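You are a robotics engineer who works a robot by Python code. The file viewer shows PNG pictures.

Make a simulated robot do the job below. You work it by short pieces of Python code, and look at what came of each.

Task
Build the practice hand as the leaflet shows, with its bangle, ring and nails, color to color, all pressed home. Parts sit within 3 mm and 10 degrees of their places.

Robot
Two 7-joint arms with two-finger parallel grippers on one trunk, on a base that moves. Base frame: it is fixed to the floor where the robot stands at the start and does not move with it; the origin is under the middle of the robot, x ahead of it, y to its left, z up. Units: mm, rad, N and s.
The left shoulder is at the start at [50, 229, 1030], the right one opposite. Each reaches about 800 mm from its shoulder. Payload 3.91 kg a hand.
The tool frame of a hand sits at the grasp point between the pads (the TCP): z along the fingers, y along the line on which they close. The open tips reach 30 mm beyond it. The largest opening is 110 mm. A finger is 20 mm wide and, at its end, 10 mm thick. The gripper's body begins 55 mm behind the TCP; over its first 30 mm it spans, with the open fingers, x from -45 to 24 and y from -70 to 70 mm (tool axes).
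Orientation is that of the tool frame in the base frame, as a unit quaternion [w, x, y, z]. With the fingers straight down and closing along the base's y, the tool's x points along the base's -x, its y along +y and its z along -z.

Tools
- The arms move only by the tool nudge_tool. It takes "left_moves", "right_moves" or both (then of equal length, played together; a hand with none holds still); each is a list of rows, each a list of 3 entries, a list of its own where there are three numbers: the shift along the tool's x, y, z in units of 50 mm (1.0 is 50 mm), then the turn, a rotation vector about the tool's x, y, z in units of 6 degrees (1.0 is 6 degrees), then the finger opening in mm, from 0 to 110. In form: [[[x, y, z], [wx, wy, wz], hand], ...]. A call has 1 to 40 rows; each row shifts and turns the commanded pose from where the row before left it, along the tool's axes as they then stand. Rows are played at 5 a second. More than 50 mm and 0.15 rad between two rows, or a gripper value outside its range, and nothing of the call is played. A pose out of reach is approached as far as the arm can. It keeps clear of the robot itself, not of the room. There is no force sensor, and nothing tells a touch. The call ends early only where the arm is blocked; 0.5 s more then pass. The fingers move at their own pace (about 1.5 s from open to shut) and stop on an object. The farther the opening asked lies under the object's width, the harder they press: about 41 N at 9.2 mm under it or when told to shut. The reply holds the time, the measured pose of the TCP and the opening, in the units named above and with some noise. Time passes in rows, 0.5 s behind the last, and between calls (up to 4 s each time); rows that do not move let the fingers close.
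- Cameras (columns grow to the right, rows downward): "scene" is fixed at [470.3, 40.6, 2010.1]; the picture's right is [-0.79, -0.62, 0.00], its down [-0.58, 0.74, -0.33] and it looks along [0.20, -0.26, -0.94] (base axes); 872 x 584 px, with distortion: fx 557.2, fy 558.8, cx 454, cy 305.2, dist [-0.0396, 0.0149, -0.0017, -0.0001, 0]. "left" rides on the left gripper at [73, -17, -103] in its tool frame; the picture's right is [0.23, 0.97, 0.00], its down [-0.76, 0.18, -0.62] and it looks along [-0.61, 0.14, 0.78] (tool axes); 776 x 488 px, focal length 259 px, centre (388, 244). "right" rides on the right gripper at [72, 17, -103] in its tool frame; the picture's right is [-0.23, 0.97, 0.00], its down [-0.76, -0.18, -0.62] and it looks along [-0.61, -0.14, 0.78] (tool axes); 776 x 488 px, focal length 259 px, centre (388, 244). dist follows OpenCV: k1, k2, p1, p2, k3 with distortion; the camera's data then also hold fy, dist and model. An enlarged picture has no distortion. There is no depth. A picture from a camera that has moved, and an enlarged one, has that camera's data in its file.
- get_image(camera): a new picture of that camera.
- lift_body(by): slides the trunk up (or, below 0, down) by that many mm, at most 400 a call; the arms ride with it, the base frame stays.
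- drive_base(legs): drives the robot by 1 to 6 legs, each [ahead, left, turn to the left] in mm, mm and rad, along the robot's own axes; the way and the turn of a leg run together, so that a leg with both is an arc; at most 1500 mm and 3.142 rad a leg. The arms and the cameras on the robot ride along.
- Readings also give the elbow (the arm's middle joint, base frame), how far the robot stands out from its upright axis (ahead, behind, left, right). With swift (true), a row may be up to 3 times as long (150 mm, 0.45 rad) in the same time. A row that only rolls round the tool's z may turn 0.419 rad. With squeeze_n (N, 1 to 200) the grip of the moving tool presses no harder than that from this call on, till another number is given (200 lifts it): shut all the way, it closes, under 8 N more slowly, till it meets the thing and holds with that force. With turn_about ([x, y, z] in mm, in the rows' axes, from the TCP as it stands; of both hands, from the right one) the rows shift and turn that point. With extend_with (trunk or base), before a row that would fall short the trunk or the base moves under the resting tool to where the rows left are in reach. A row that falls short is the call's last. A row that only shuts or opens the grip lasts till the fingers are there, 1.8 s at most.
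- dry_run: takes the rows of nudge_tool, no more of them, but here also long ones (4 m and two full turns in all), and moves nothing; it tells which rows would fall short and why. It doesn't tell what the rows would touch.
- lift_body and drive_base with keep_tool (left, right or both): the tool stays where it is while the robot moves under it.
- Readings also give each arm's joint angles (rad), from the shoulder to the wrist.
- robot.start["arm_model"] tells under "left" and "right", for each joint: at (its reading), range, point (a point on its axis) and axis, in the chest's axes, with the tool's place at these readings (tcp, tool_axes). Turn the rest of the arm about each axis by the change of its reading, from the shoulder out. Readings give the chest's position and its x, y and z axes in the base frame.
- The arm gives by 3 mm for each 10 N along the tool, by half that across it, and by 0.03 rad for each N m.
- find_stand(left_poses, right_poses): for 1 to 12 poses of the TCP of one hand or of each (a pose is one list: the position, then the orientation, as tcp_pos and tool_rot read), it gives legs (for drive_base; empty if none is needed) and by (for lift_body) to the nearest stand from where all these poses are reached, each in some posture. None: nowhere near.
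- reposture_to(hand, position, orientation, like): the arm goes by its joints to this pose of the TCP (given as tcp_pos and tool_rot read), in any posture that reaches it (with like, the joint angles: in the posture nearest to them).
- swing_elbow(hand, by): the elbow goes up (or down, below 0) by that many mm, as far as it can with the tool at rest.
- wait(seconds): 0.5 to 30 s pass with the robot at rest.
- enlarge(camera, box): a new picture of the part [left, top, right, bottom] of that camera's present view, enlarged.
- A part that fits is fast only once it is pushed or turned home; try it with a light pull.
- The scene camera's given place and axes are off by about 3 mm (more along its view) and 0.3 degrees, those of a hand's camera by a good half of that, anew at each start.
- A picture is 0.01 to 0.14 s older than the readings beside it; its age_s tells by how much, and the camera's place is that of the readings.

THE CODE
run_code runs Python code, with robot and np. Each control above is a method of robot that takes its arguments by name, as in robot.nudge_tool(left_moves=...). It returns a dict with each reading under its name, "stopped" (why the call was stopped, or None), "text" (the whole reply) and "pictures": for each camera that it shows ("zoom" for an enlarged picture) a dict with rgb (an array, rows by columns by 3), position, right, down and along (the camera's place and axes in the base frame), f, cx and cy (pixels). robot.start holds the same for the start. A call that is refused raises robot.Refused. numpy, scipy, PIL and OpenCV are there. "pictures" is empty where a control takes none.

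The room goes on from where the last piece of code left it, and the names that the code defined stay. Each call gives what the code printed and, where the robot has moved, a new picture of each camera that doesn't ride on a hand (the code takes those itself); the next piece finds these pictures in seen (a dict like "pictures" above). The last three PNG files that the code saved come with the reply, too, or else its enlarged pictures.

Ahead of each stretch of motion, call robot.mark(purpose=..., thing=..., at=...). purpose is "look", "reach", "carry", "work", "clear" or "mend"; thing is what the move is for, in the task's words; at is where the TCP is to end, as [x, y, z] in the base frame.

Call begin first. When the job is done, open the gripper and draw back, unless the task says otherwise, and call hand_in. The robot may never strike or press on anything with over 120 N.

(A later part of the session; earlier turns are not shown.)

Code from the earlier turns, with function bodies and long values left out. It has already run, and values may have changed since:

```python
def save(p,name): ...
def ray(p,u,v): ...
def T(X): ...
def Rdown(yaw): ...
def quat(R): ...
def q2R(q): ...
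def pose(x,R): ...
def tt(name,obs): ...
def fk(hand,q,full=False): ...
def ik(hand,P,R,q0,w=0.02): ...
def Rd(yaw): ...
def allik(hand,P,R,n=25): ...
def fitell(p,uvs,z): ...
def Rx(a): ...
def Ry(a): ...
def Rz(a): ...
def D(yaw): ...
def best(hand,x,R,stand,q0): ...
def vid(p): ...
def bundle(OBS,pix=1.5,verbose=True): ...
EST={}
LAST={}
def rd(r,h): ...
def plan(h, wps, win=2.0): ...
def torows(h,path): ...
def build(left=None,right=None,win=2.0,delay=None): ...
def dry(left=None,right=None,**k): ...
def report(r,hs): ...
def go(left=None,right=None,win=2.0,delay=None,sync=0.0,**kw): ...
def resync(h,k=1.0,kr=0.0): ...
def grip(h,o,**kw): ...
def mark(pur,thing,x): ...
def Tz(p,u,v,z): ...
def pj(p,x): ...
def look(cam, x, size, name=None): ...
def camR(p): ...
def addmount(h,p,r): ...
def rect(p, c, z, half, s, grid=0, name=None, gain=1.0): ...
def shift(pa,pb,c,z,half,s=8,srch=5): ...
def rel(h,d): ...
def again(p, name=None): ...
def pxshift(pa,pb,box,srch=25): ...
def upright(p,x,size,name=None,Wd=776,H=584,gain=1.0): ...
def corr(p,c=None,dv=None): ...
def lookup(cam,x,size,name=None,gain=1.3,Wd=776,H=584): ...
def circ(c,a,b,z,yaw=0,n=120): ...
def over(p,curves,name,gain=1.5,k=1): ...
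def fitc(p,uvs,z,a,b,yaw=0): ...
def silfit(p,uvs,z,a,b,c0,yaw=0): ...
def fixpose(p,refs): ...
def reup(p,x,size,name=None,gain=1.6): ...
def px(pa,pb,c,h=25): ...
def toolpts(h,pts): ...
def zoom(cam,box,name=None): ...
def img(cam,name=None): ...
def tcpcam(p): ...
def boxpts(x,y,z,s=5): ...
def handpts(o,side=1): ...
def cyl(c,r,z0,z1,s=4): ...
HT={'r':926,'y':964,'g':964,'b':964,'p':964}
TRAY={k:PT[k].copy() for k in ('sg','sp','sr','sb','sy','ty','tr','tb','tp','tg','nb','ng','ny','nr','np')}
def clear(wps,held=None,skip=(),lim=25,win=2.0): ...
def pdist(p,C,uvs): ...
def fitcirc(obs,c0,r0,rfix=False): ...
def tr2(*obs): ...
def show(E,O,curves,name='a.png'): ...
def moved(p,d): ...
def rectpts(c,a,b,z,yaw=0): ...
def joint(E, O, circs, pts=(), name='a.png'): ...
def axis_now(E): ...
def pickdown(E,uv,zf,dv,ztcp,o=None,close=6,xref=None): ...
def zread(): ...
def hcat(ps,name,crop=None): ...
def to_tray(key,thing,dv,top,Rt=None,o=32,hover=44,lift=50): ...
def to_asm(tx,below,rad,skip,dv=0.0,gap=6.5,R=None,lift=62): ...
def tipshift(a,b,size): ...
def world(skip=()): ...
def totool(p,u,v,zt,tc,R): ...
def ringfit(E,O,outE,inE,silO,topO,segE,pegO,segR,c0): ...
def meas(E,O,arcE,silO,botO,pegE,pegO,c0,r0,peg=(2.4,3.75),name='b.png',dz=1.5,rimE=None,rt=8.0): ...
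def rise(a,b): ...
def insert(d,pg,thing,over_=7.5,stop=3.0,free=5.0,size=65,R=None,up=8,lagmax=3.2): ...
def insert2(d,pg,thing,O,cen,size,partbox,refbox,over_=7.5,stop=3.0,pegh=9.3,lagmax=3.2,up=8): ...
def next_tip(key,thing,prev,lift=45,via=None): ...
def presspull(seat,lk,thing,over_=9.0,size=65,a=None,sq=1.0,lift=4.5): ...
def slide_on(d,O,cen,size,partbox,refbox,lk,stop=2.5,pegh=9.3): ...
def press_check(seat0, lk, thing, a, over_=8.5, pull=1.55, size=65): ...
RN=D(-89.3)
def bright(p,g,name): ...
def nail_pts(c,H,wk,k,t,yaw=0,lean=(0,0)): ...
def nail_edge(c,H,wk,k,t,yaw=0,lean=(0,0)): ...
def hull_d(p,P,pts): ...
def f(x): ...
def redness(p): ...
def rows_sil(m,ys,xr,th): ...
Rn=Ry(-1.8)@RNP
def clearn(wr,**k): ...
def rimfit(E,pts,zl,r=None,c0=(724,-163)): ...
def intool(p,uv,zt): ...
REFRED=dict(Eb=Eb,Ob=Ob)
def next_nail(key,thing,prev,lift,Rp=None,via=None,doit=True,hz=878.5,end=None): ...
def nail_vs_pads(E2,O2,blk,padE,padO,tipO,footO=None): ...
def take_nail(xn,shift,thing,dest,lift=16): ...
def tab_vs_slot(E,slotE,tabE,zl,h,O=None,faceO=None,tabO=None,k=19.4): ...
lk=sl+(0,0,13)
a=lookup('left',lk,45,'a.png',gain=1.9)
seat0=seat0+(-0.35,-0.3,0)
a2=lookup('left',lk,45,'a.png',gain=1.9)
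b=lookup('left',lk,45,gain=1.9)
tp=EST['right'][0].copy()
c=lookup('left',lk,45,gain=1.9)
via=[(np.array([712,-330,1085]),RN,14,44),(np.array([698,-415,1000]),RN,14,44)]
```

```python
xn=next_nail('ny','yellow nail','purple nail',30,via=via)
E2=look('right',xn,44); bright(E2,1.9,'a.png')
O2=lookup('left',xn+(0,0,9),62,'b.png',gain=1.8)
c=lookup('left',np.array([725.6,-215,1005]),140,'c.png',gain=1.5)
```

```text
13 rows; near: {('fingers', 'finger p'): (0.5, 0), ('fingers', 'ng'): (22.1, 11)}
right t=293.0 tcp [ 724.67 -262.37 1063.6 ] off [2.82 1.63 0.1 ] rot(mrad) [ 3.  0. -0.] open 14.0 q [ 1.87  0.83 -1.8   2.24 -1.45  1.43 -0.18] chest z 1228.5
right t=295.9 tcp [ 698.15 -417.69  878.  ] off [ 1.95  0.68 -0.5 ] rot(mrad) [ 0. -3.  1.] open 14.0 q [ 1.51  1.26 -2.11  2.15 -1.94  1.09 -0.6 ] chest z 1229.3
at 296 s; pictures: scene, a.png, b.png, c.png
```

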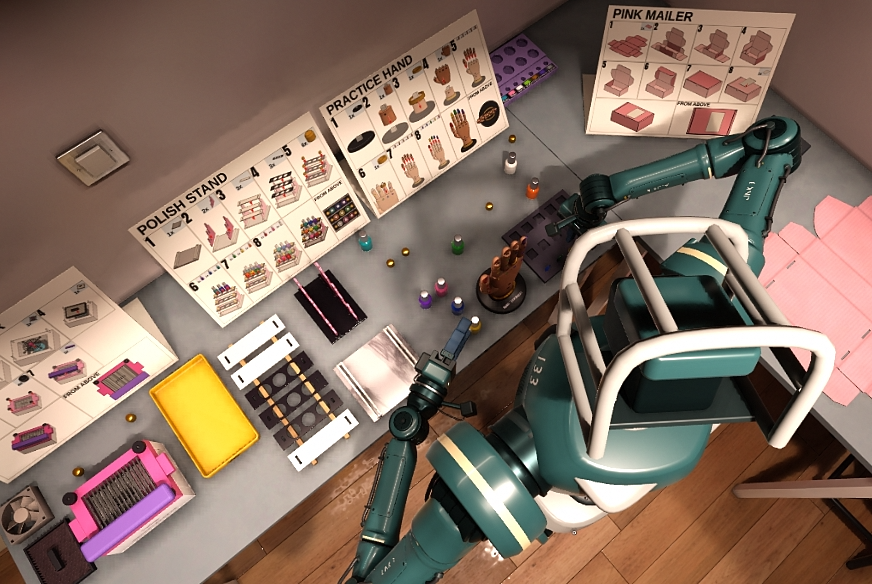

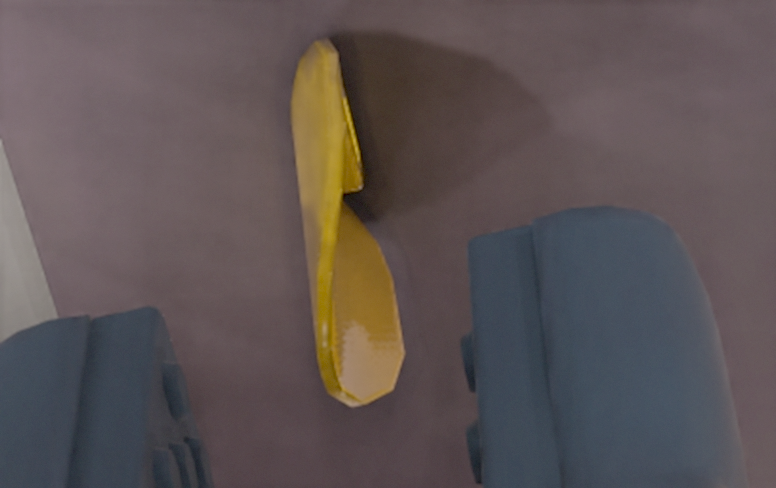

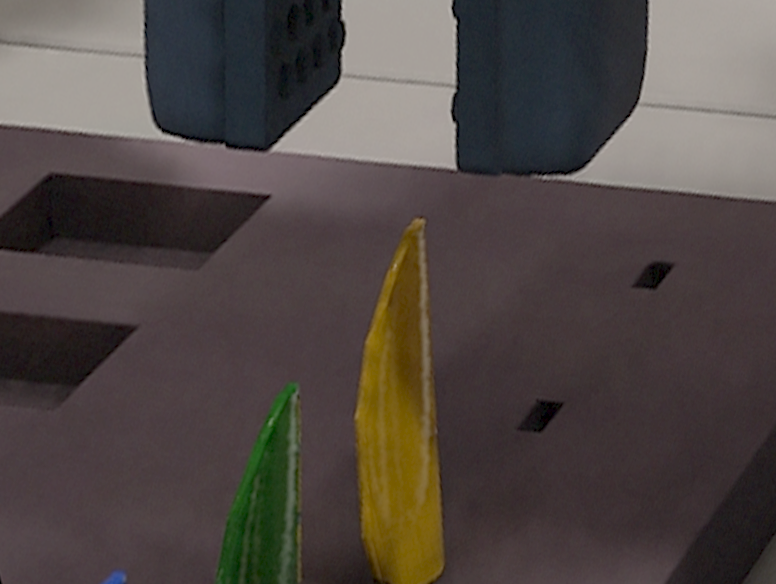

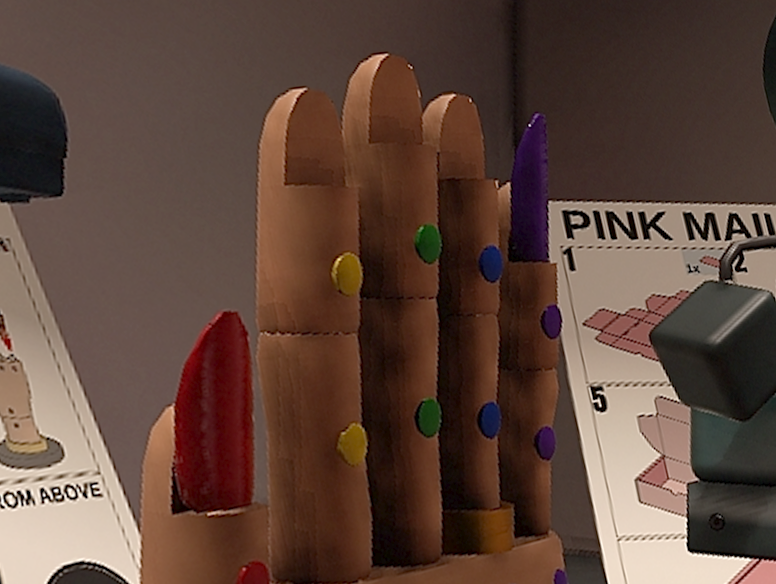

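```python
k,tp=nail_vs_pads(E2,O2,[(339,76),(363,190)],[(470,240),(157,307)],[(268,149),(459,171)],(420,218))
```

```text
pad edge mid [ 696.13 -406.46  849.8 ] err 0.19 0.28
block back mid - pad centre [ -0.26  -0.37 -39.5 ]
tip - pad centre [-1.46 -0.37 -8.03] tip [ 694.93 -416.54  841.77]
at 296 s; pictures: none, as the robot has not moved
```

```python
Eb,Ob=take_nail(xn,np.array([-1.1,-0.5,-17.3]),'yellow nail',None)
bright(Eb,1.9,'a.png'); save(Ob,'b.png')
```

```text
right t=297.0 tcp [ 696.42 -419.1   860.7 ] off [ 1.31 -0.23 -0.5 ] rot(mrad) [-1. -2.  1.] open 11.9 q [ 1.47  1.23 -2.12  2.12 -1.98  1.05 -0.58] chest z 1229.3
at 297 s; pictures: scene, a.png, b.png
```

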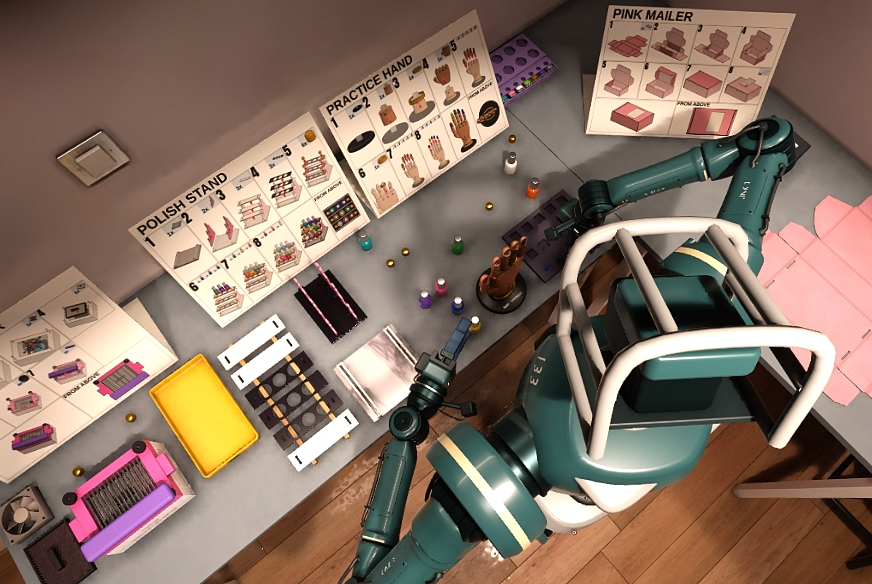

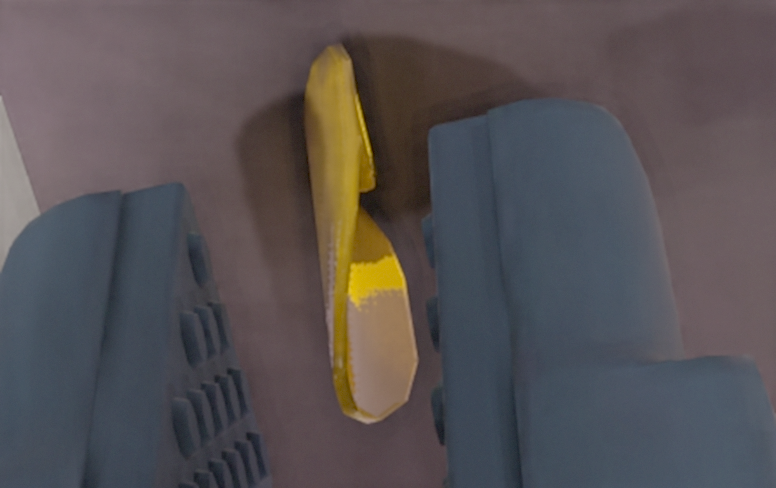

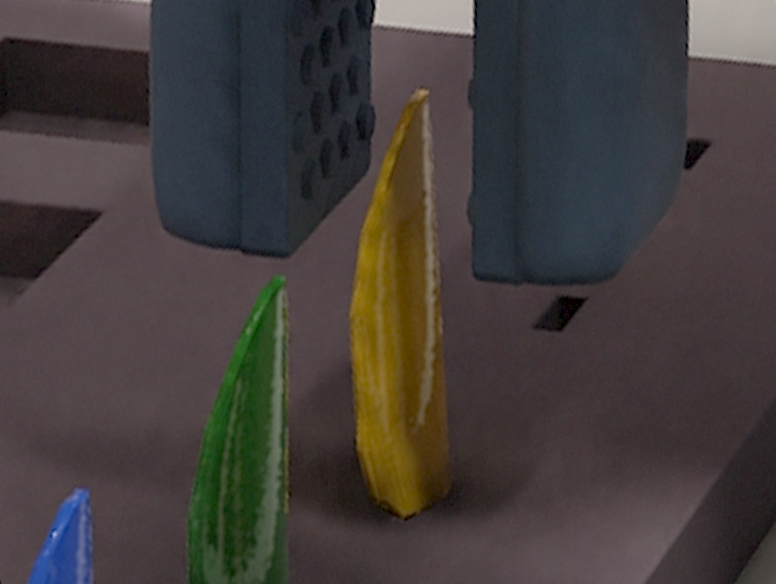

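```python
def zat(p,uv,xy):
    o,dd=ray(corr(p),*uv); o=T(o); dd=T(dd); s_=np.hypot(*(np.array(xy)-o[:2]))/np.hypot(*dd[:2]); return o+dd*s_
for n,xy,l,s_,top in [('y',(724,-189.7),(358,186),(358,332),(305,88)),('g',(724.8,-214),(437,146),(437,298),(387,53)),('b',(726,-238),(497,181),(497,316),(452,93)),('p',(726.5,-262.3),(556,263),(556,369),(538,113))]:
    print(n,zat(c,l,xy),zat(c,s_,xy)[2],zat(c,top,xy)[2])
```

```text
y [ 717.3  -194.88 1022.45] 998.0095164187604 1038.8447132418326
g [ 717.63 -219.   1031.23] 1003.9026484726714 1048.0057696663976
b [ 719.4  -242.22 1026.58] 1000.6582450747512 1043.5789916330837
p [ 720.1  -266.06 1011.47] 989.8350630452436 1042.187112063132
at 297 s; pictures: none, as the robot has not moved
```

```python
grip('right',0)
TRAY.pop('ny',None)
tgt=np.array([717.4,-191.3,1085.8]); p=EST['right'][0]
wr=[(p+(0,0,14),None,None,8),(p+(0,0,75),None,None,35),(np.array([699,-385,1040]),Rn,None,44),(np.array([705,-300,1122]),Rn,None,44),(np.array([713,-200,1124]),Rn,None,40),(tgt+(-1,0,26),Rn,None,22),(tgt,Rn,None,14)]
clearn(wr,lim=25)
if 1.0<LAST['r']['right_opening']<3.5:
    mark('carry','yellow nail',tgt+(1.6,0,-12.5))
    go(right=wr)
    sl=np.array([720.2,-190.2,1022.4])
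    O=lookup('left',sl+(0,0,8),40,'a.png',gain=1.7)
    E=look('right',sl+(0,2,4),28); bright(E,1.8,'b.png')
```

```text
right t=297.8 tcp [ 697.73 -417.17  859.9 ] off [ 2.63  1.7  -1.3 ] rot(mrad) [-4. -5. -1.] open 2.1 q [ 1.47  1.23 -2.12  2.12 -1.98  1.05 -0.58] chest z 1229.3
16 rows; near: {('fingers', 'ng'): (22.3, 0), ('fingers', 'finger g'): (8.8, 15)}
nail: {'ng': (24.1, 3), 'finger p': (20.3, 10), 'finger b': (20.2, 11), 'finger g': (3.9, 13), 'finger y': (0.8, 14)}
right t=301.4 tcp [ 721.43 -191.39 1085.6 ] off [ 4.03 -0.09 -0.2 ] rot(mrad) [2. 2. 4.] open 2.1 q [ 1.9   0.57 -1.75  2.15 -1.36  1.42 -0.04] chest z 1229.3
at 301 s; pictures: scene, a.png, b.png
```

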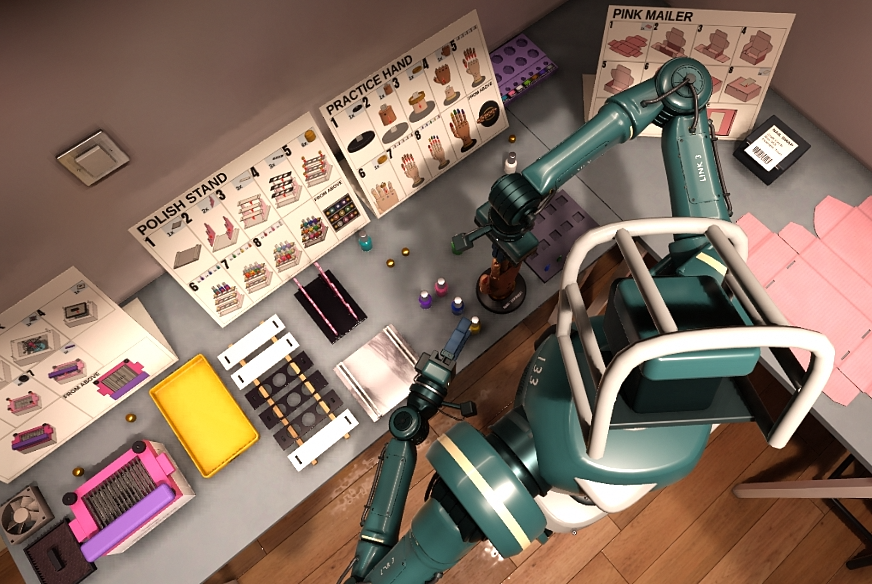

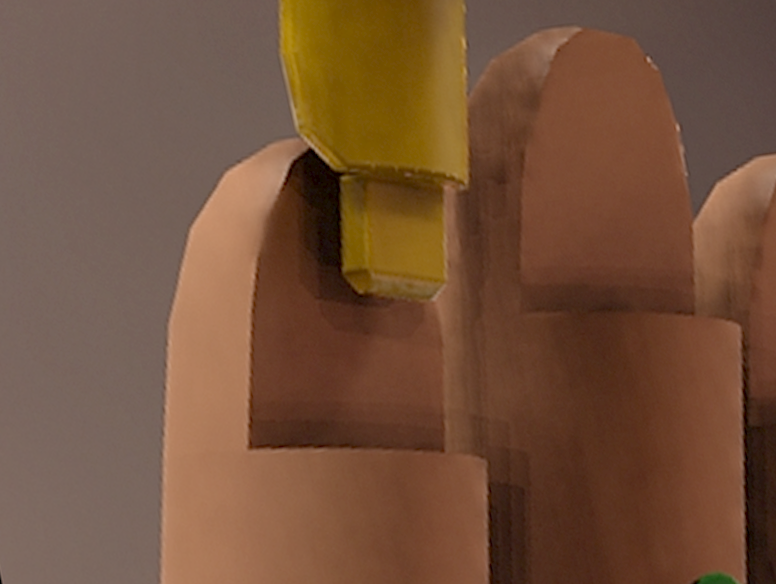

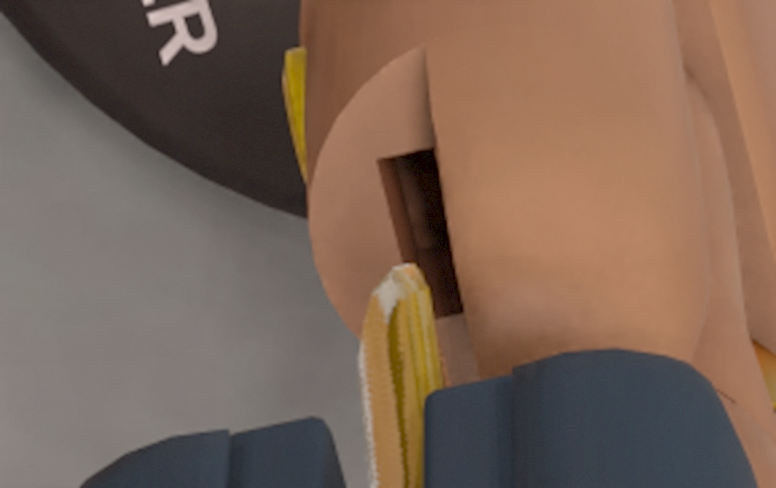

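```python
zl=zat(O,(250,448),(722.2,-181.5))[2]; zb=zat(O,(394,299),(718,-191))[2]; zF=zat(O,(302,135),(718.6,-184.3))[2]; print('ledge',zl,'tab bottom',zb,'F',zF)
def F_off(Eb,F,blk): return Tz(Eb,*F,811.7)-Tz(Eb,*blk,810.3)
print('yellow F - block corner',F_off(Eb,(333,46),(375,190)),' red',F_off(REFRED['Eb'],(363,11),(409,177)))
S=np.array([Tz(E,*uv,zl) for uv in [(377,159),(435,148),(463,313),(424,48)]]); print(np.round(S,2))
F=Tz(E,404,266,zF); print(F)
rt=T(corr(O)['right']); xs=(250+445)/2+2.5-1.85*rt[0]*19.4; print('side view wants',(xs-394)/19.4,rt)
```

```text
ledge 1021.8847345736785 tab bottom 1029.9594971781544 F 1037.771532057047
yellow F - block corner [-0.38 10.53  1.4 ]  red [-0.3  11.86  1.4 ]
[[ 720.25 -186.31 1021.88]
 [ 722.74 -186.43 1021.88]
 [ 722.24 -193.97 1021.88]
 [ 723.28 -182.11 1021.88]]
[ 721.47 -184.34 1037.77]
side view wants -0.8086116687238103 [-0.79 -0.61 -0.  ]
at 301 s; pictures: none, as the robot has not moved
```

```python
O0,E0,F0,S0=O,E,F,S; zl_y=zl; h0=zb-zl
p0=EST['right'][0].copy(); ZH=p0[2]
go(right=[(p0+(0.45,0.7,-6.6),None,None,3.5)],win=1.0)
O=lookup('left',sl+(0,0,8),40,'a.png',gain=1.7)
E=look('right',sl+(0,2,4),28); bright(E,1.8,'b.png')
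```

```text
right t=302.4 tcp [ 719.81 -190.11 1078.9 ] off [ 1.96  0.49 -0.3 ] rot(mrad) [0. 3. 4.] open 2.1 q [ 1.9   0.56 -1.77  2.15 -1.38  1.4  -0.03] chest z 1229.4
at 302 s; pictures: scene, a.png, b.png
```

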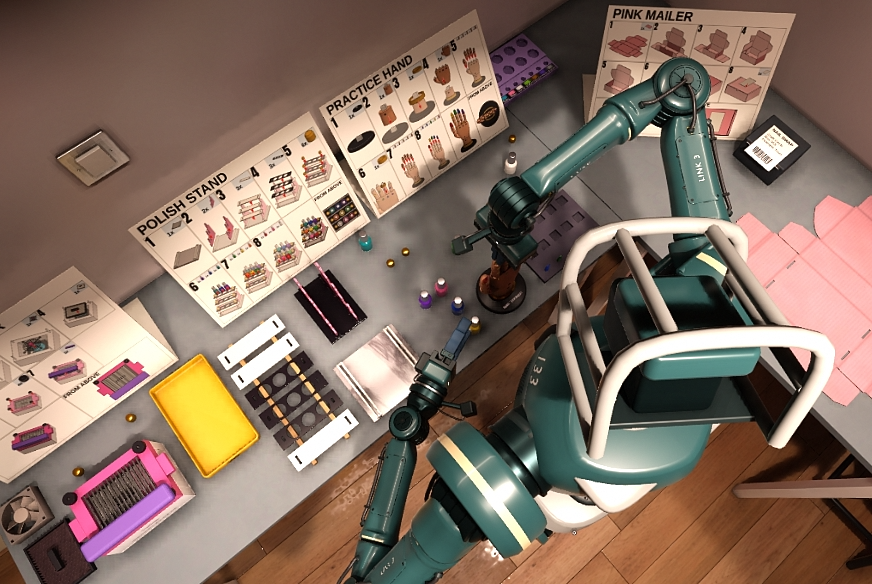

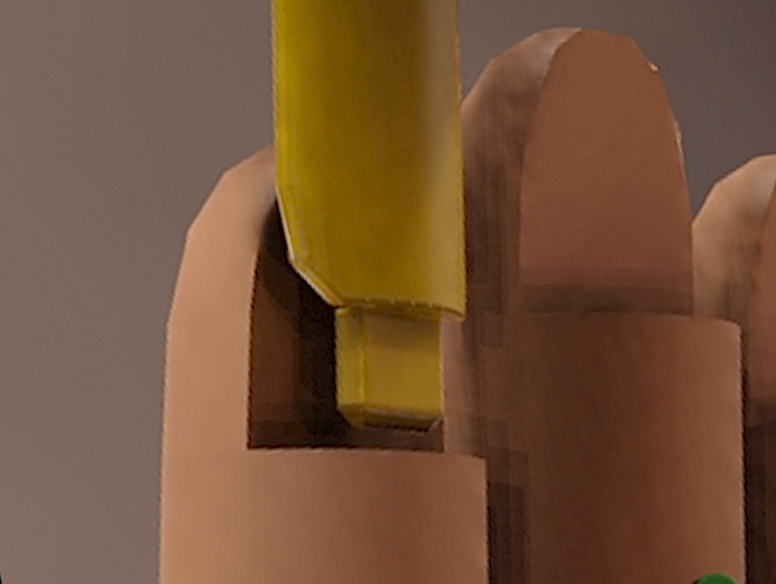

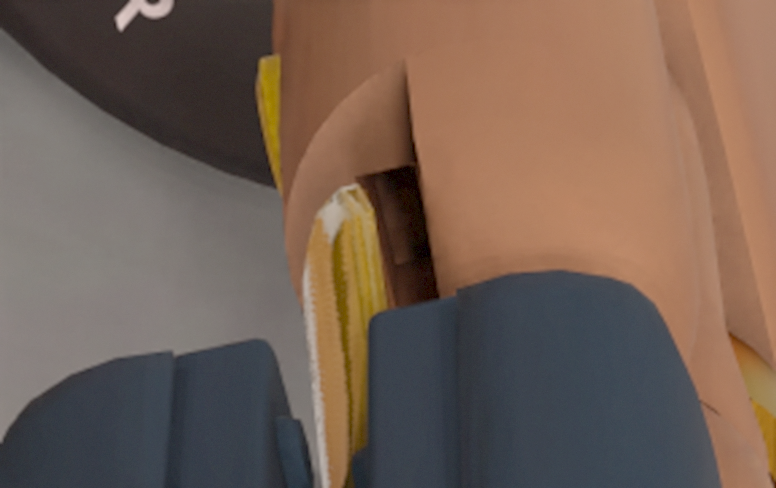

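```python
def check_F(E,O,slotE,FE,faceO,tabO,botO,ledgeO,xy,dF=(0.5,6.7),k=19.4,fz=7.8):
    zl=zat(O,ledgeO,(xy[0]+1.9,xy[1]+8.3))[2]; zb=zat(O,botO,xy)[2]
    S=np.array([Tz(E,*uv,zl) for uv in slotE]); F=Tz(E,*FE,zb+fz); sc=S[0][:2]+(1.25,-3.85); d=sc-(F[:2]-dF)
    rt=T(corr(O)['right']); xs=np.mean(faceO)+2.5-1.85*rt[0]*k; m=(xs-np.mean(tabO))/k
    print('h',round(zb-zl,2),'slot corners',np.round(S[:,:2],2).tolist(),'move',d,'side view wants',round(m,2),'hand view gives',round(d@rt[:2],2)); return d,zb-zl
d,h=check_F(E,O,[(356,178),(415,165)],(348,186),(248,444),(336,442),(389,428),(249,448),(719.5,-190))
```

```text
h 1.46 slot corners [[719.24, -187.11], [721.72, -187.15]] move [ 1.42 -0.94] side view wants -0.63 hand view gives -0.54
at 302 s; pictures: none, as the robot has not moved
```

```python
go(right=[(rel('right',(0.65,-0.4,-0.3)),None,None,4,0.8)],win=1.0)
O=lookup('left',sl+(0,0,8),40,'a.png',gain=1.7)
E=look('right',sl+(0,2,4),28); bright(E,1.8,'b.png')
```

```text
right t=302.8 tcp [ 719.57 -189.96 1079.  ] off [1.07 1.04 0.1 ] rot(mrad) [0. 3. 4.] open 2.1 q [ 1.9   0.56 -1.77  2.15 -1.38  1.4  -0.03] chest z 1229.4
at 303 s; pictures: scene, a.png, b.png
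```

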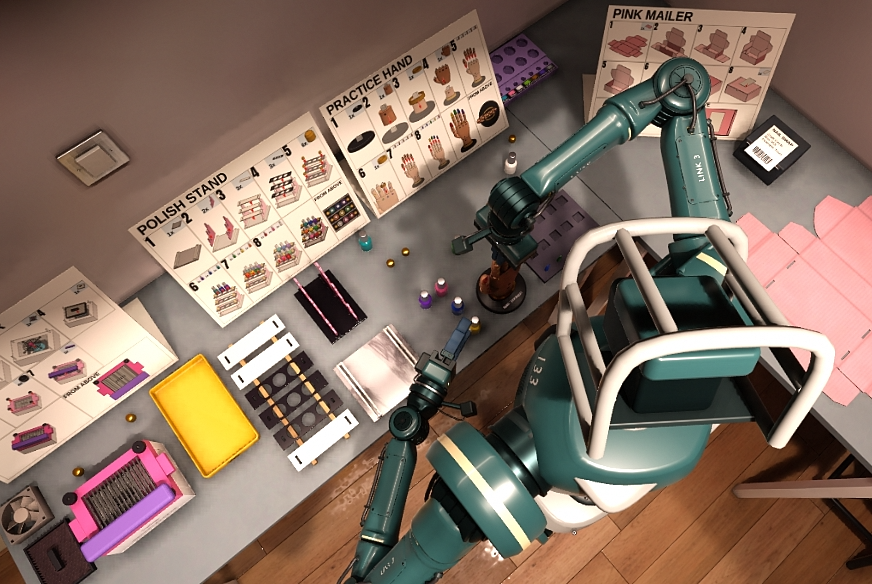

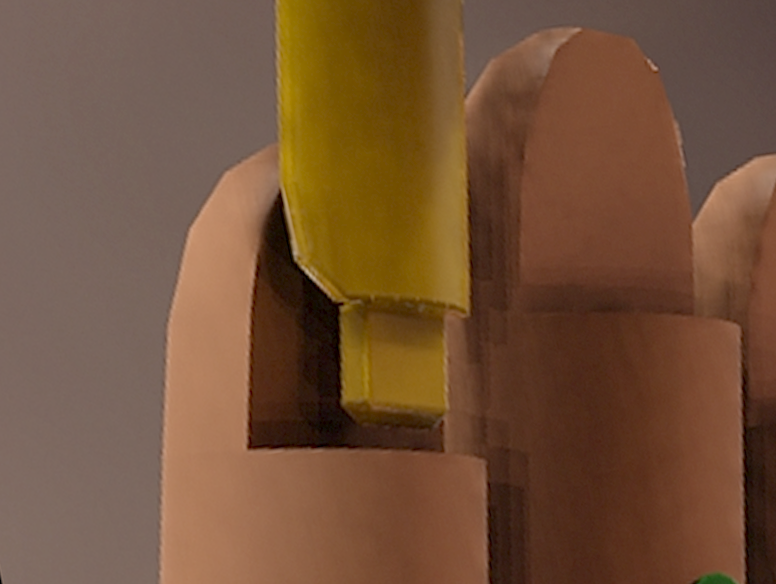

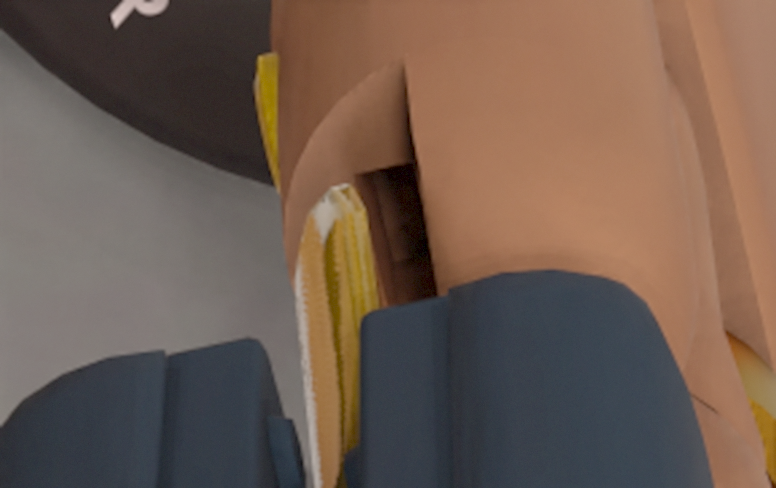

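```python
d,h=check_F(E,O,[(354,176),(414,163)],(340,185),(248,444),(341,446),(393,427),(249,448),(719.5,-190))
go(right=[(rel('right',(1.1,-0.5,-0.2)),None,None,4,0.8)],win=1.0)
O=lookup('left',sl+(0,0,8),40,'a.png',gain=1.7)
E=look('right',sl+(0,2,4),28); bright(E,1.8,'b.png')
```

```text
h 1.51 slot corners [[719.2, -187.0], [721.72, -187.05]] move [ 1.66 -0.98] side view wants -0.86 hand view gives -0.71
right t=303.3 tcp [ 720.7  -190.43 1078.7 ] off [1.1  1.07 0.  ] rot(mrad) [3. 0. 4.] open 2.1 q [ 1.9   0.56 -1.77  2.15 -1.38  1.4  -0.03] chest z 1229.4
at 303 s; pictures: scene, a.png, b.png
```

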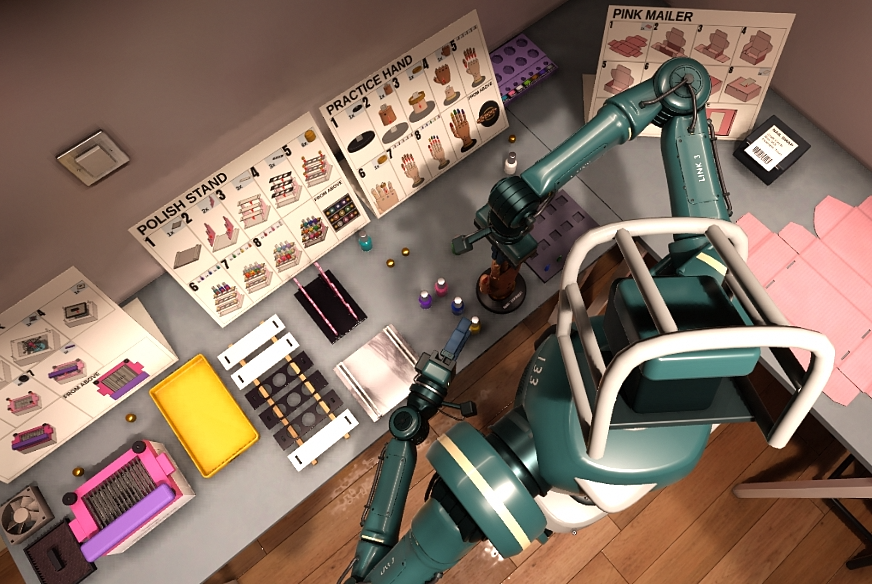

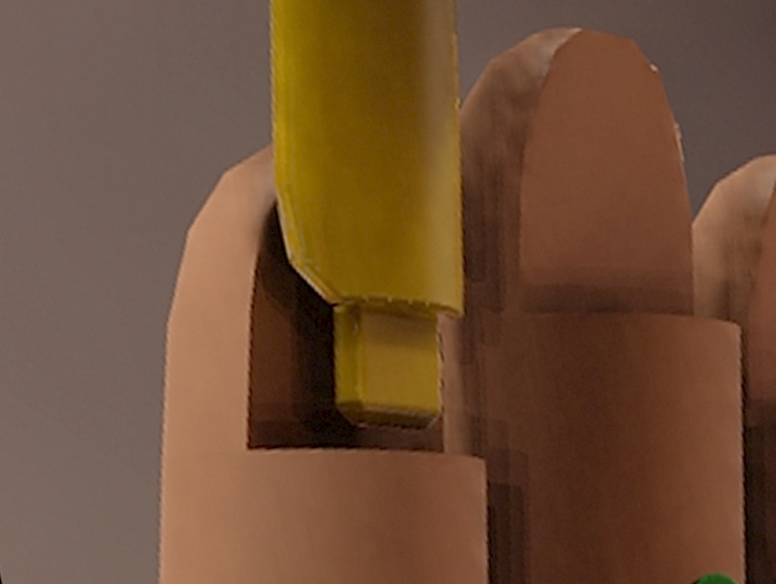

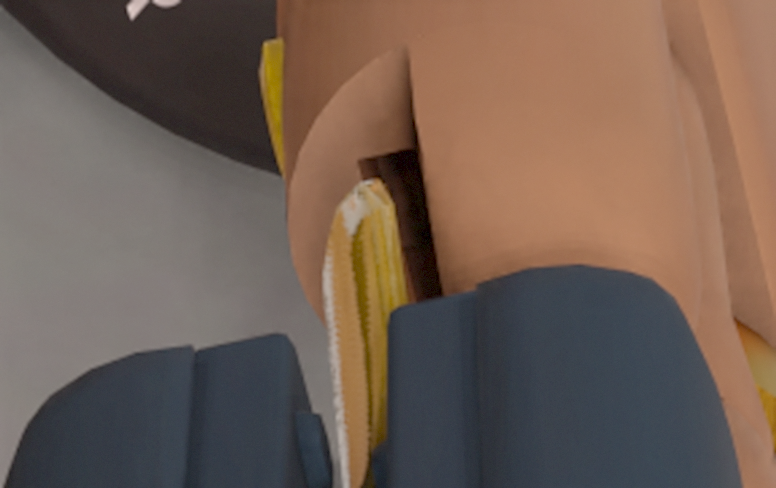

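```python
d,h=check_F(E,O,[(358,161),(417,148)],(370,180),(248,444),(334,440),(387,428),(249,448),(720,-190))
```

```text
h 1.46 slot corners [[719.5, -186.37], [721.98, -186.41]] move [ 0.75 -0.27] side view wants -0.53 hand view gives -0.43
at 303 s; pictures: none, as the robot has not moved
```

```python
p0=EST['right'][0].copy(); seat0=p0+(0.85,-0.2,-(h+6.05))
go(right=[(p0+(0.85,-0.2,-0.6),None,None,4,1.0),(p0+(0.85,-0.2,-4.0),None,None,2)],win=1.0)
O=lookup('left',sl+(0,0,8),40,'a.png',gain=1.7)
E=look('right',sl+(0,2,4),28); bright(E,1.8,'b.png')
```

```text
right t=304.3 tcp [ 721.82 -190.38 1075.5 ] off [1.37 1.32 0.8 ] rot(mrad) [ 5. -1.  4.] open 1.8 q [ 1.9   0.56 -1.78  2.15 -1.39  1.4  -0.03] chest z 1229.4
at 304 s; pictures: scene, a.png, b.png
```

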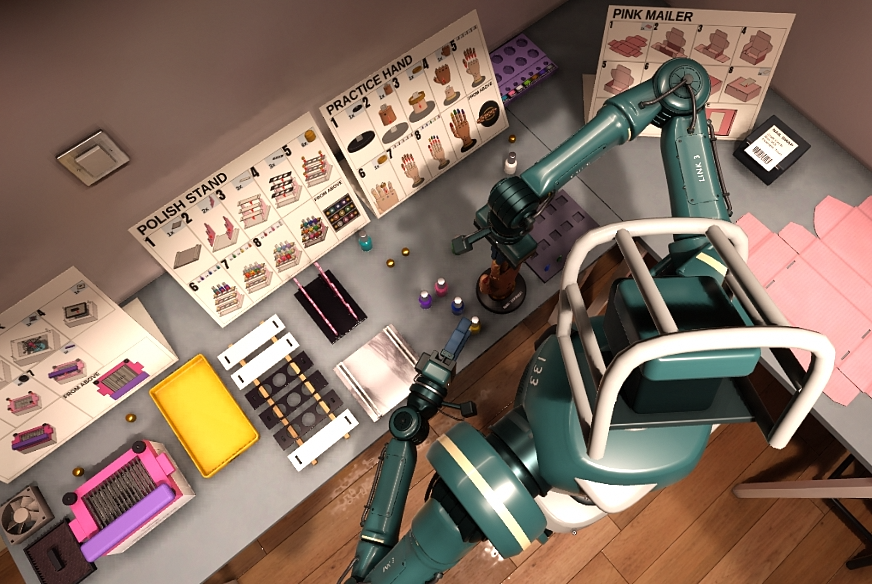

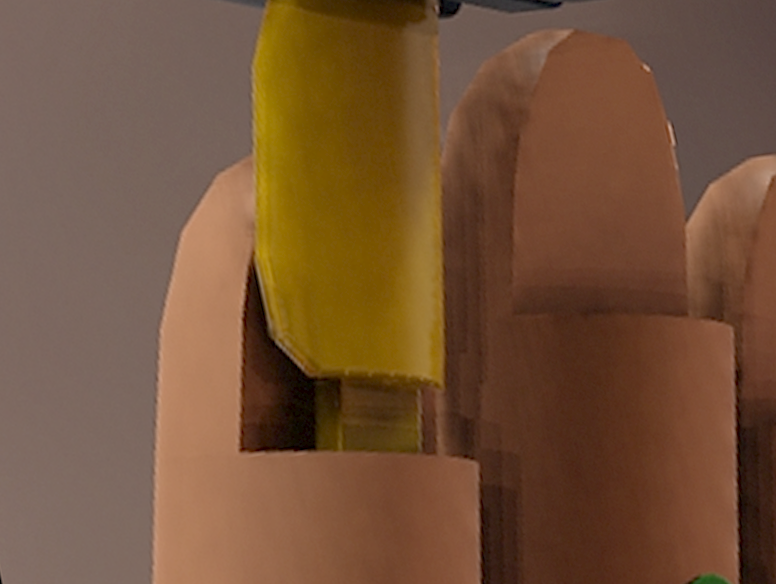

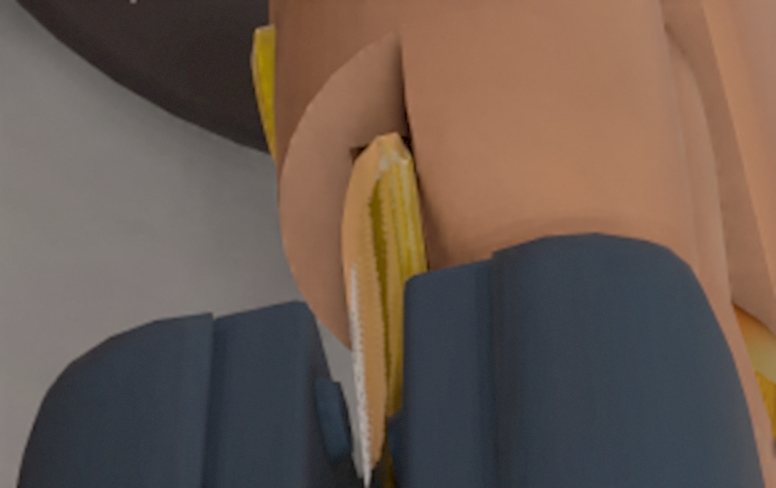

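```python
lk=sl+(0,0,12); a=lookup('left',lk,45,gain=1.6)
seat0=seat0+(-0.3,0,0)
b,c=press_check(seat0,lk,'yellow nail',a,over_=7.0,pull=1.5,size=45)
```

```text
right t=306.1 tcp [ 720.56 -191.17 1071.2 ] off [0.41 0.53 1.01] rot(mrad) [ 2. -1.  4.] open 1.8 q [ 1.89  0.56 -1.78  2.15 -1.4   1.39 -0.03] chest z 1229.1
right t=306.9 tcp [ 722.09 -191.14 1072.9 ] off [1.94 0.56 0.21] rot(mrad) [3. 0. 4.] open 1.8 q [ 1.89  0.56 -1.78  2.15 -1.4   1.39 -0.03] chest z 1229.3
at 307 s; pictures: scene, a.png
```

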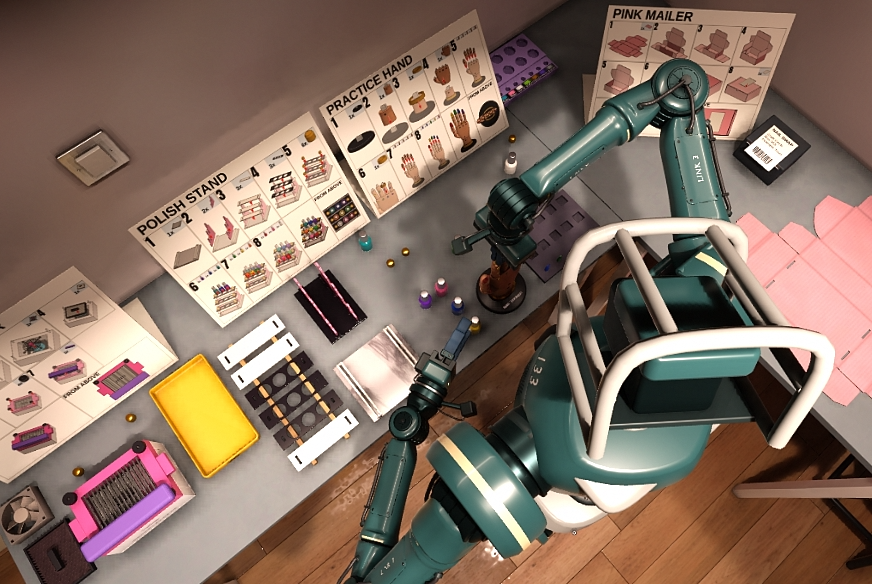

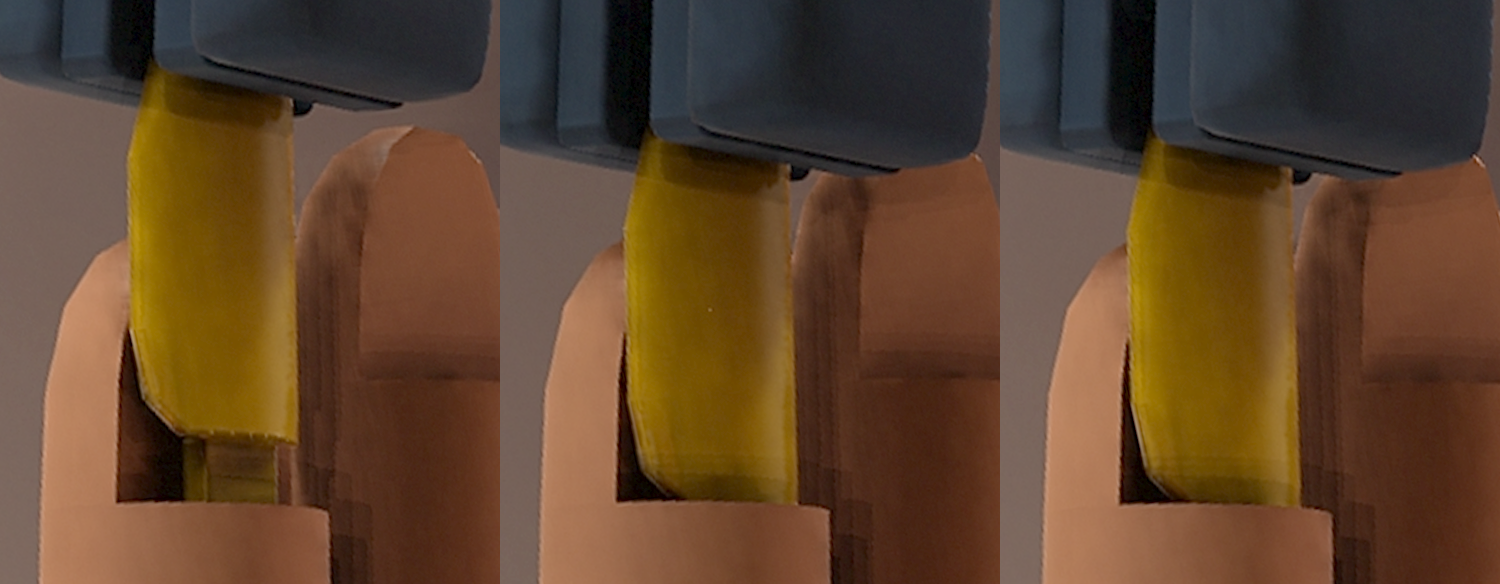

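```python
HT['y']=1053; HT['p']=1042.5
Rg=Rx(8)@RN
TRAY['ng']=TRAY['ng']+np.array([-0.7,-1.3,0]) if abs(TRAY['ng'][0]-697.04)<0.1 else TRAY['ng']
via=[(np.array([712,-310,1100]),RN,14,44),(np.array([697,-395,1010]),Rg,14,44)]
next_nail('ng','green nail','yellow nail',32,Rp=Rg,via=via,doit=False)
```

```text
14 rows; near: {('fingers', 'finger y'): (0.9, 0), ('fingers', 'nb'): (22.9, 13)}
at 307 s; pictures: none, as the robot has not moved
```

```python
xn=next_nail('ng','green nail','yellow nail',32,Rp=Rg,via=via)+np.array([0.7,1.3,0])
E2=look('right',xn,44); bright(E2,1.9,'a.png')
O2=lookup('left',xn+(0,0,9),62,'b.png',gain=1.8)
c=lookup('left',np.array([725.6,-225,1000]),170,'c.png',gain=1.5)
```

```text
14 rows; near: {('fingers', 'finger y'): (0.9, 0), ('fingers', 'nb'): (22.9, 13)}
right t=307.4 tcp [ 722.78 -191.5  1071.  ] off [ 2.63  0.2  -1.69] rot(mrad) [3. 0. 4.] open 14.0 q [ 1.89  0.56 -1.78  2.15 -1.4   1.39 -0.03] chest z 1229.3
right t=310.4 tcp [ 697.78 -386.43  878.1 ] off [ 3.04 -0.85 -0.11] rot(mrad) [-3. -1.  1.] open 14.0 q [ 1.49  1.24 -2.09  2.15 -1.87  0.98 -0.63] chest z 1229.0
at 310 s; pictures: scene, a.png, b.png, c.png
```

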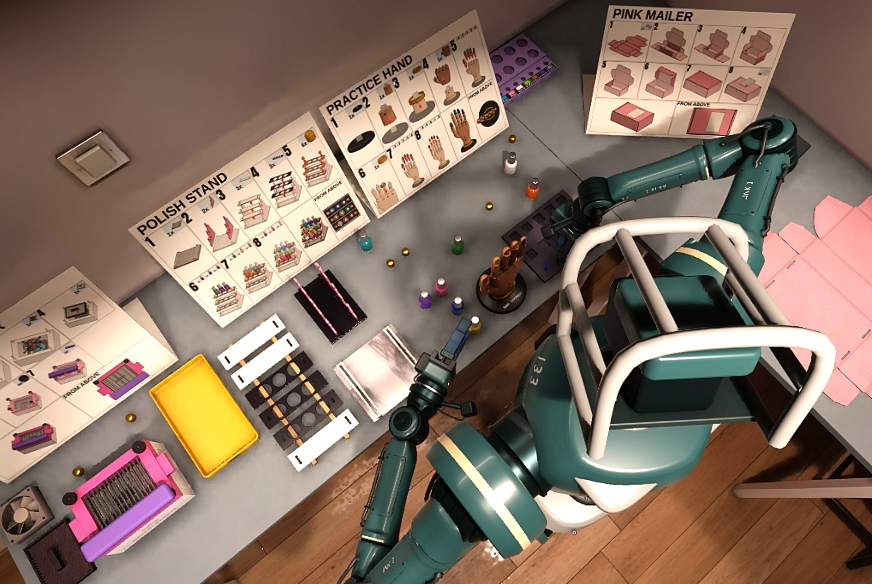

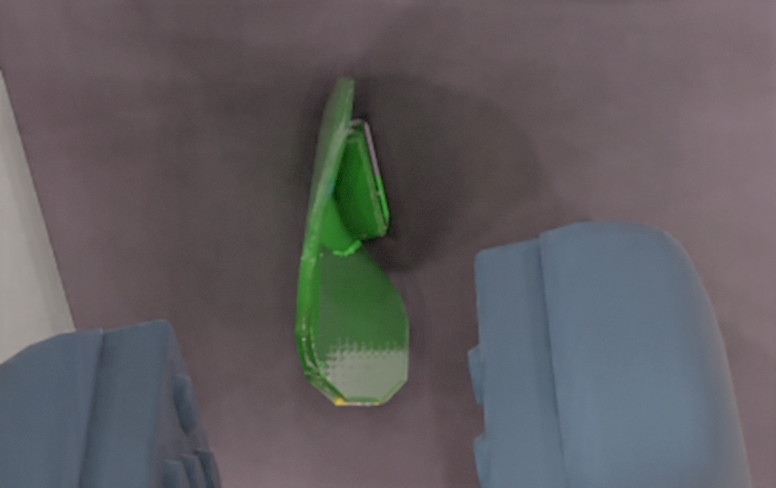

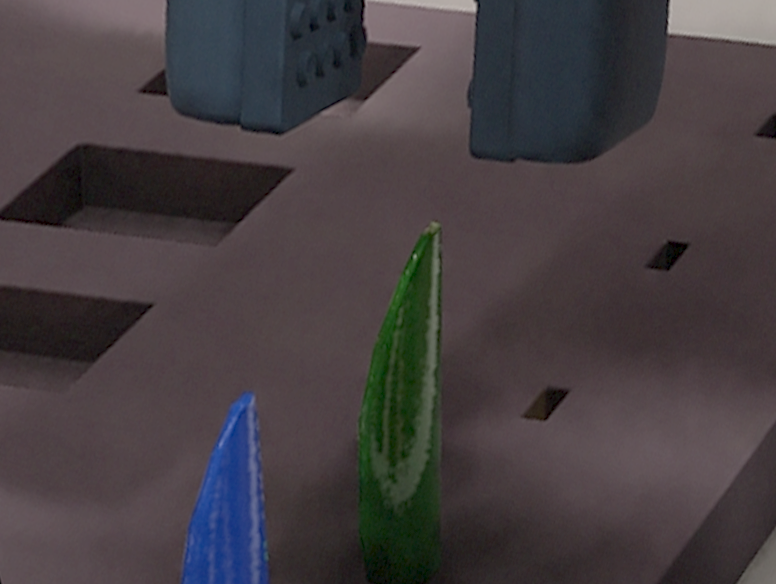

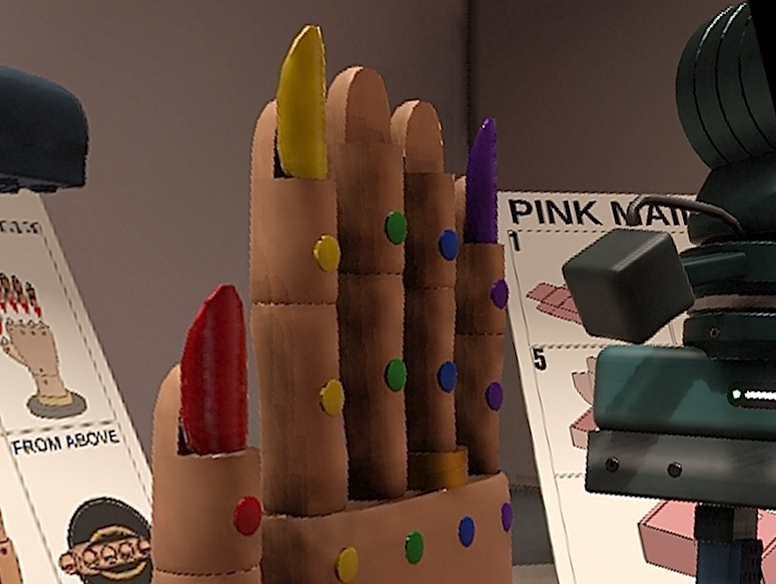

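```python
k,tp=nail_vs_pads(E2,O2,[(366,120),(389,234)],[(476,253),(167,320)],[(282,134),(472,156)],(435,223))
Eh,Oh=E2,O2
print('F - block corner',F_off(E2,(346,77),(387,234)))
```

```text
pad edge mid [ 695.6  -372.85  849.79] err 0.25 0.25
block back mid - pad centre [  0.45   3.37 -38.1 ]
tip - pad centre [-2.72  3.37 -7.1 ] tip [ 693.17 -379.14  841.3 ]
F - block corner [-0.32 10.37  1.4 ]
at 310 s; pictures: none, as the robot has not moved
```

```python
Eb,Ob=take_nail(xn,np.array([-0.1,0.9,-16.6]),'green nail',None)
bright(Eb,1.9,'a.png'); save(Ob,'b.png')
```

```text
right t=311.5 tcp [ 695.97 -384.27  861.  ] off [ 1.33  0.41 -0.61] rot(mrad) [-3. -1.  1.] open 11.8 q [ 1.44  1.21 -2.1   2.12 -1.9   0.94 -0.61] chest z 1229.0
at 312 s; pictures: scene, a.png, b.png
```

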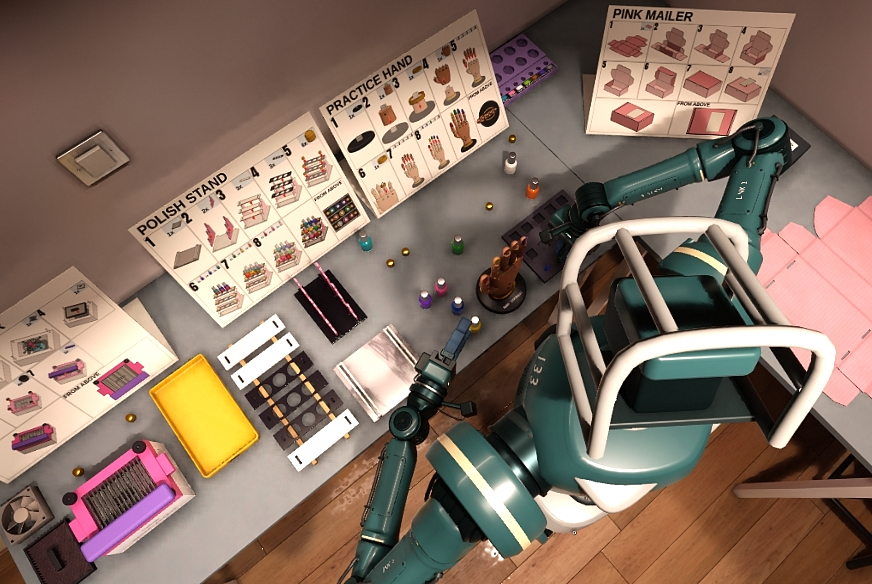

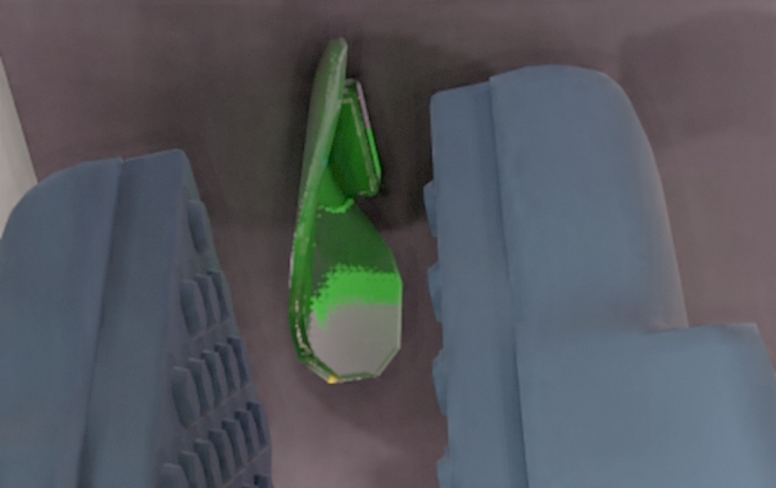

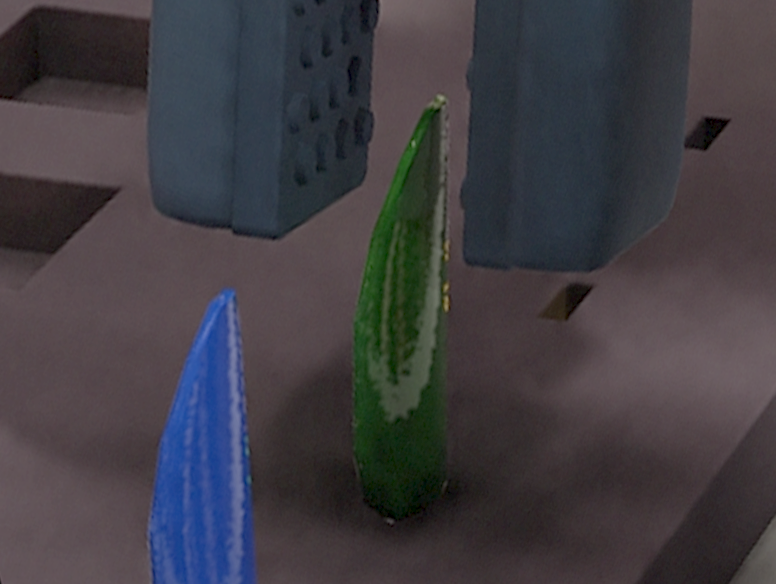

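```python
k,tp=nail_vs_pads(Eb,Ob,[(359,81),(381,192)],[(432,96),(181,149)],[(277,238),(464,264)],(441,96))
Rpl=Ry(-1.8)@Rz(-1.1)
def foot_off(Rp,k): return Rpl@(Rp@np.array([0,0,30.])+np.array([0,k[1],k[2]]))
footY=np.array([720.15,-191.7,1071.2])+foot_off(RN,(0.5,0.6,-22.4)); print('yellow foot (commanded frame)',footY)
footP=np.array([721.9,-264.0,1061.8])+foot_off(RN,(0.5,-0.7,-21.1)); print('purple foot',footP)
footG=footY+(footP-footY)*np.array([1,1,0])/3+(0,0,8.8); seatG=footG-foot_off(Rg,k); print(footG,seatG)
```

```text
pad edge mid [ 694.77 -368.71  833.33] err 0.03 0.0
block back mid - pad centre [  1.04   0.94 -21.64]
tip - pad centre [-2.18  0.94  9.88] tip [ 692.7  -377.69  841.82]
yellow foot (commanded frame) [ 721.81 -191.1  1018.83]
purple foot [ 723.49 -264.7  1010.72]
[ 722.37 -215.63 1027.63] [ 720.66 -220.75 1078.95]
at 312 s; pictures: none, as the robot has not moved
```

```python
grip('right',0)
TRAY.pop('ng',None)
Rgp=Rpl@Rg
tgt=seatG+(-1.8,0,10); p=EST['right'][0]
wr=[(p+(0,0,14),None,None,8),(p+(0,-3,75),None,None,35),(np.array([699,-378,1040]),Rgp,None,44),(np.array([706,-305,1122]),Rgp,None,44),(tgt+(-5,-8,38),Rgp,None,40),(tgt+(-1.5,0,22),Rgp,None,22),(tgt,Rgp,None,12)]
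clearn(wr,lim=25)
if 1.0<LAST['r']['right_opening']<3.5:
    mark('carry','green nail',seatG)
    go(right=wr)
    sl=np.array([721,-214.5,1030.8])
    O=lookup('left',sl+(0,0,8),40,'a.png',gain=1.8)
    E=look('right',sl+(0,2,4),28); bright(E,1.8,'b.png')
```

```text
right t=312.3 tcp [ 696.26 -384.21  861.2 ] off [ 1.62  0.47 -0.41] rot(mrad) [-2. -4.  1.] open 2.1 q [ 1.44  1.21 -2.1   2.12 -1.9   0.94 -0.61] chest z 1229.0
15 rows; near: {('fingers', 'nb'): (21.8, 0), ('camera', 'finger p'): (24.8, 0), ('fingers', 'finger y'): (12.4, 14), ('fingers', 'finger g'): (10.4, 14)}
nail: {'nb': (19.8, 1), 'finger p': (19.6, 9), 'finger b': (7.1, 14), 'finger g': (0.4, 13), 'finger y': (5.7, 14)}
right t=315.6 tcp [ 718.6  -219.78 1088.5 ] off [-0.26  0.97 -0.45] rot(mrad) [1. 0. 4.] open 1.6 q [ 1.91  0.77 -1.76  2.24 -1.36  1.32 -0.14] chest z 1228.5
at 316 s; pictures: scene, a.png, b.png
```

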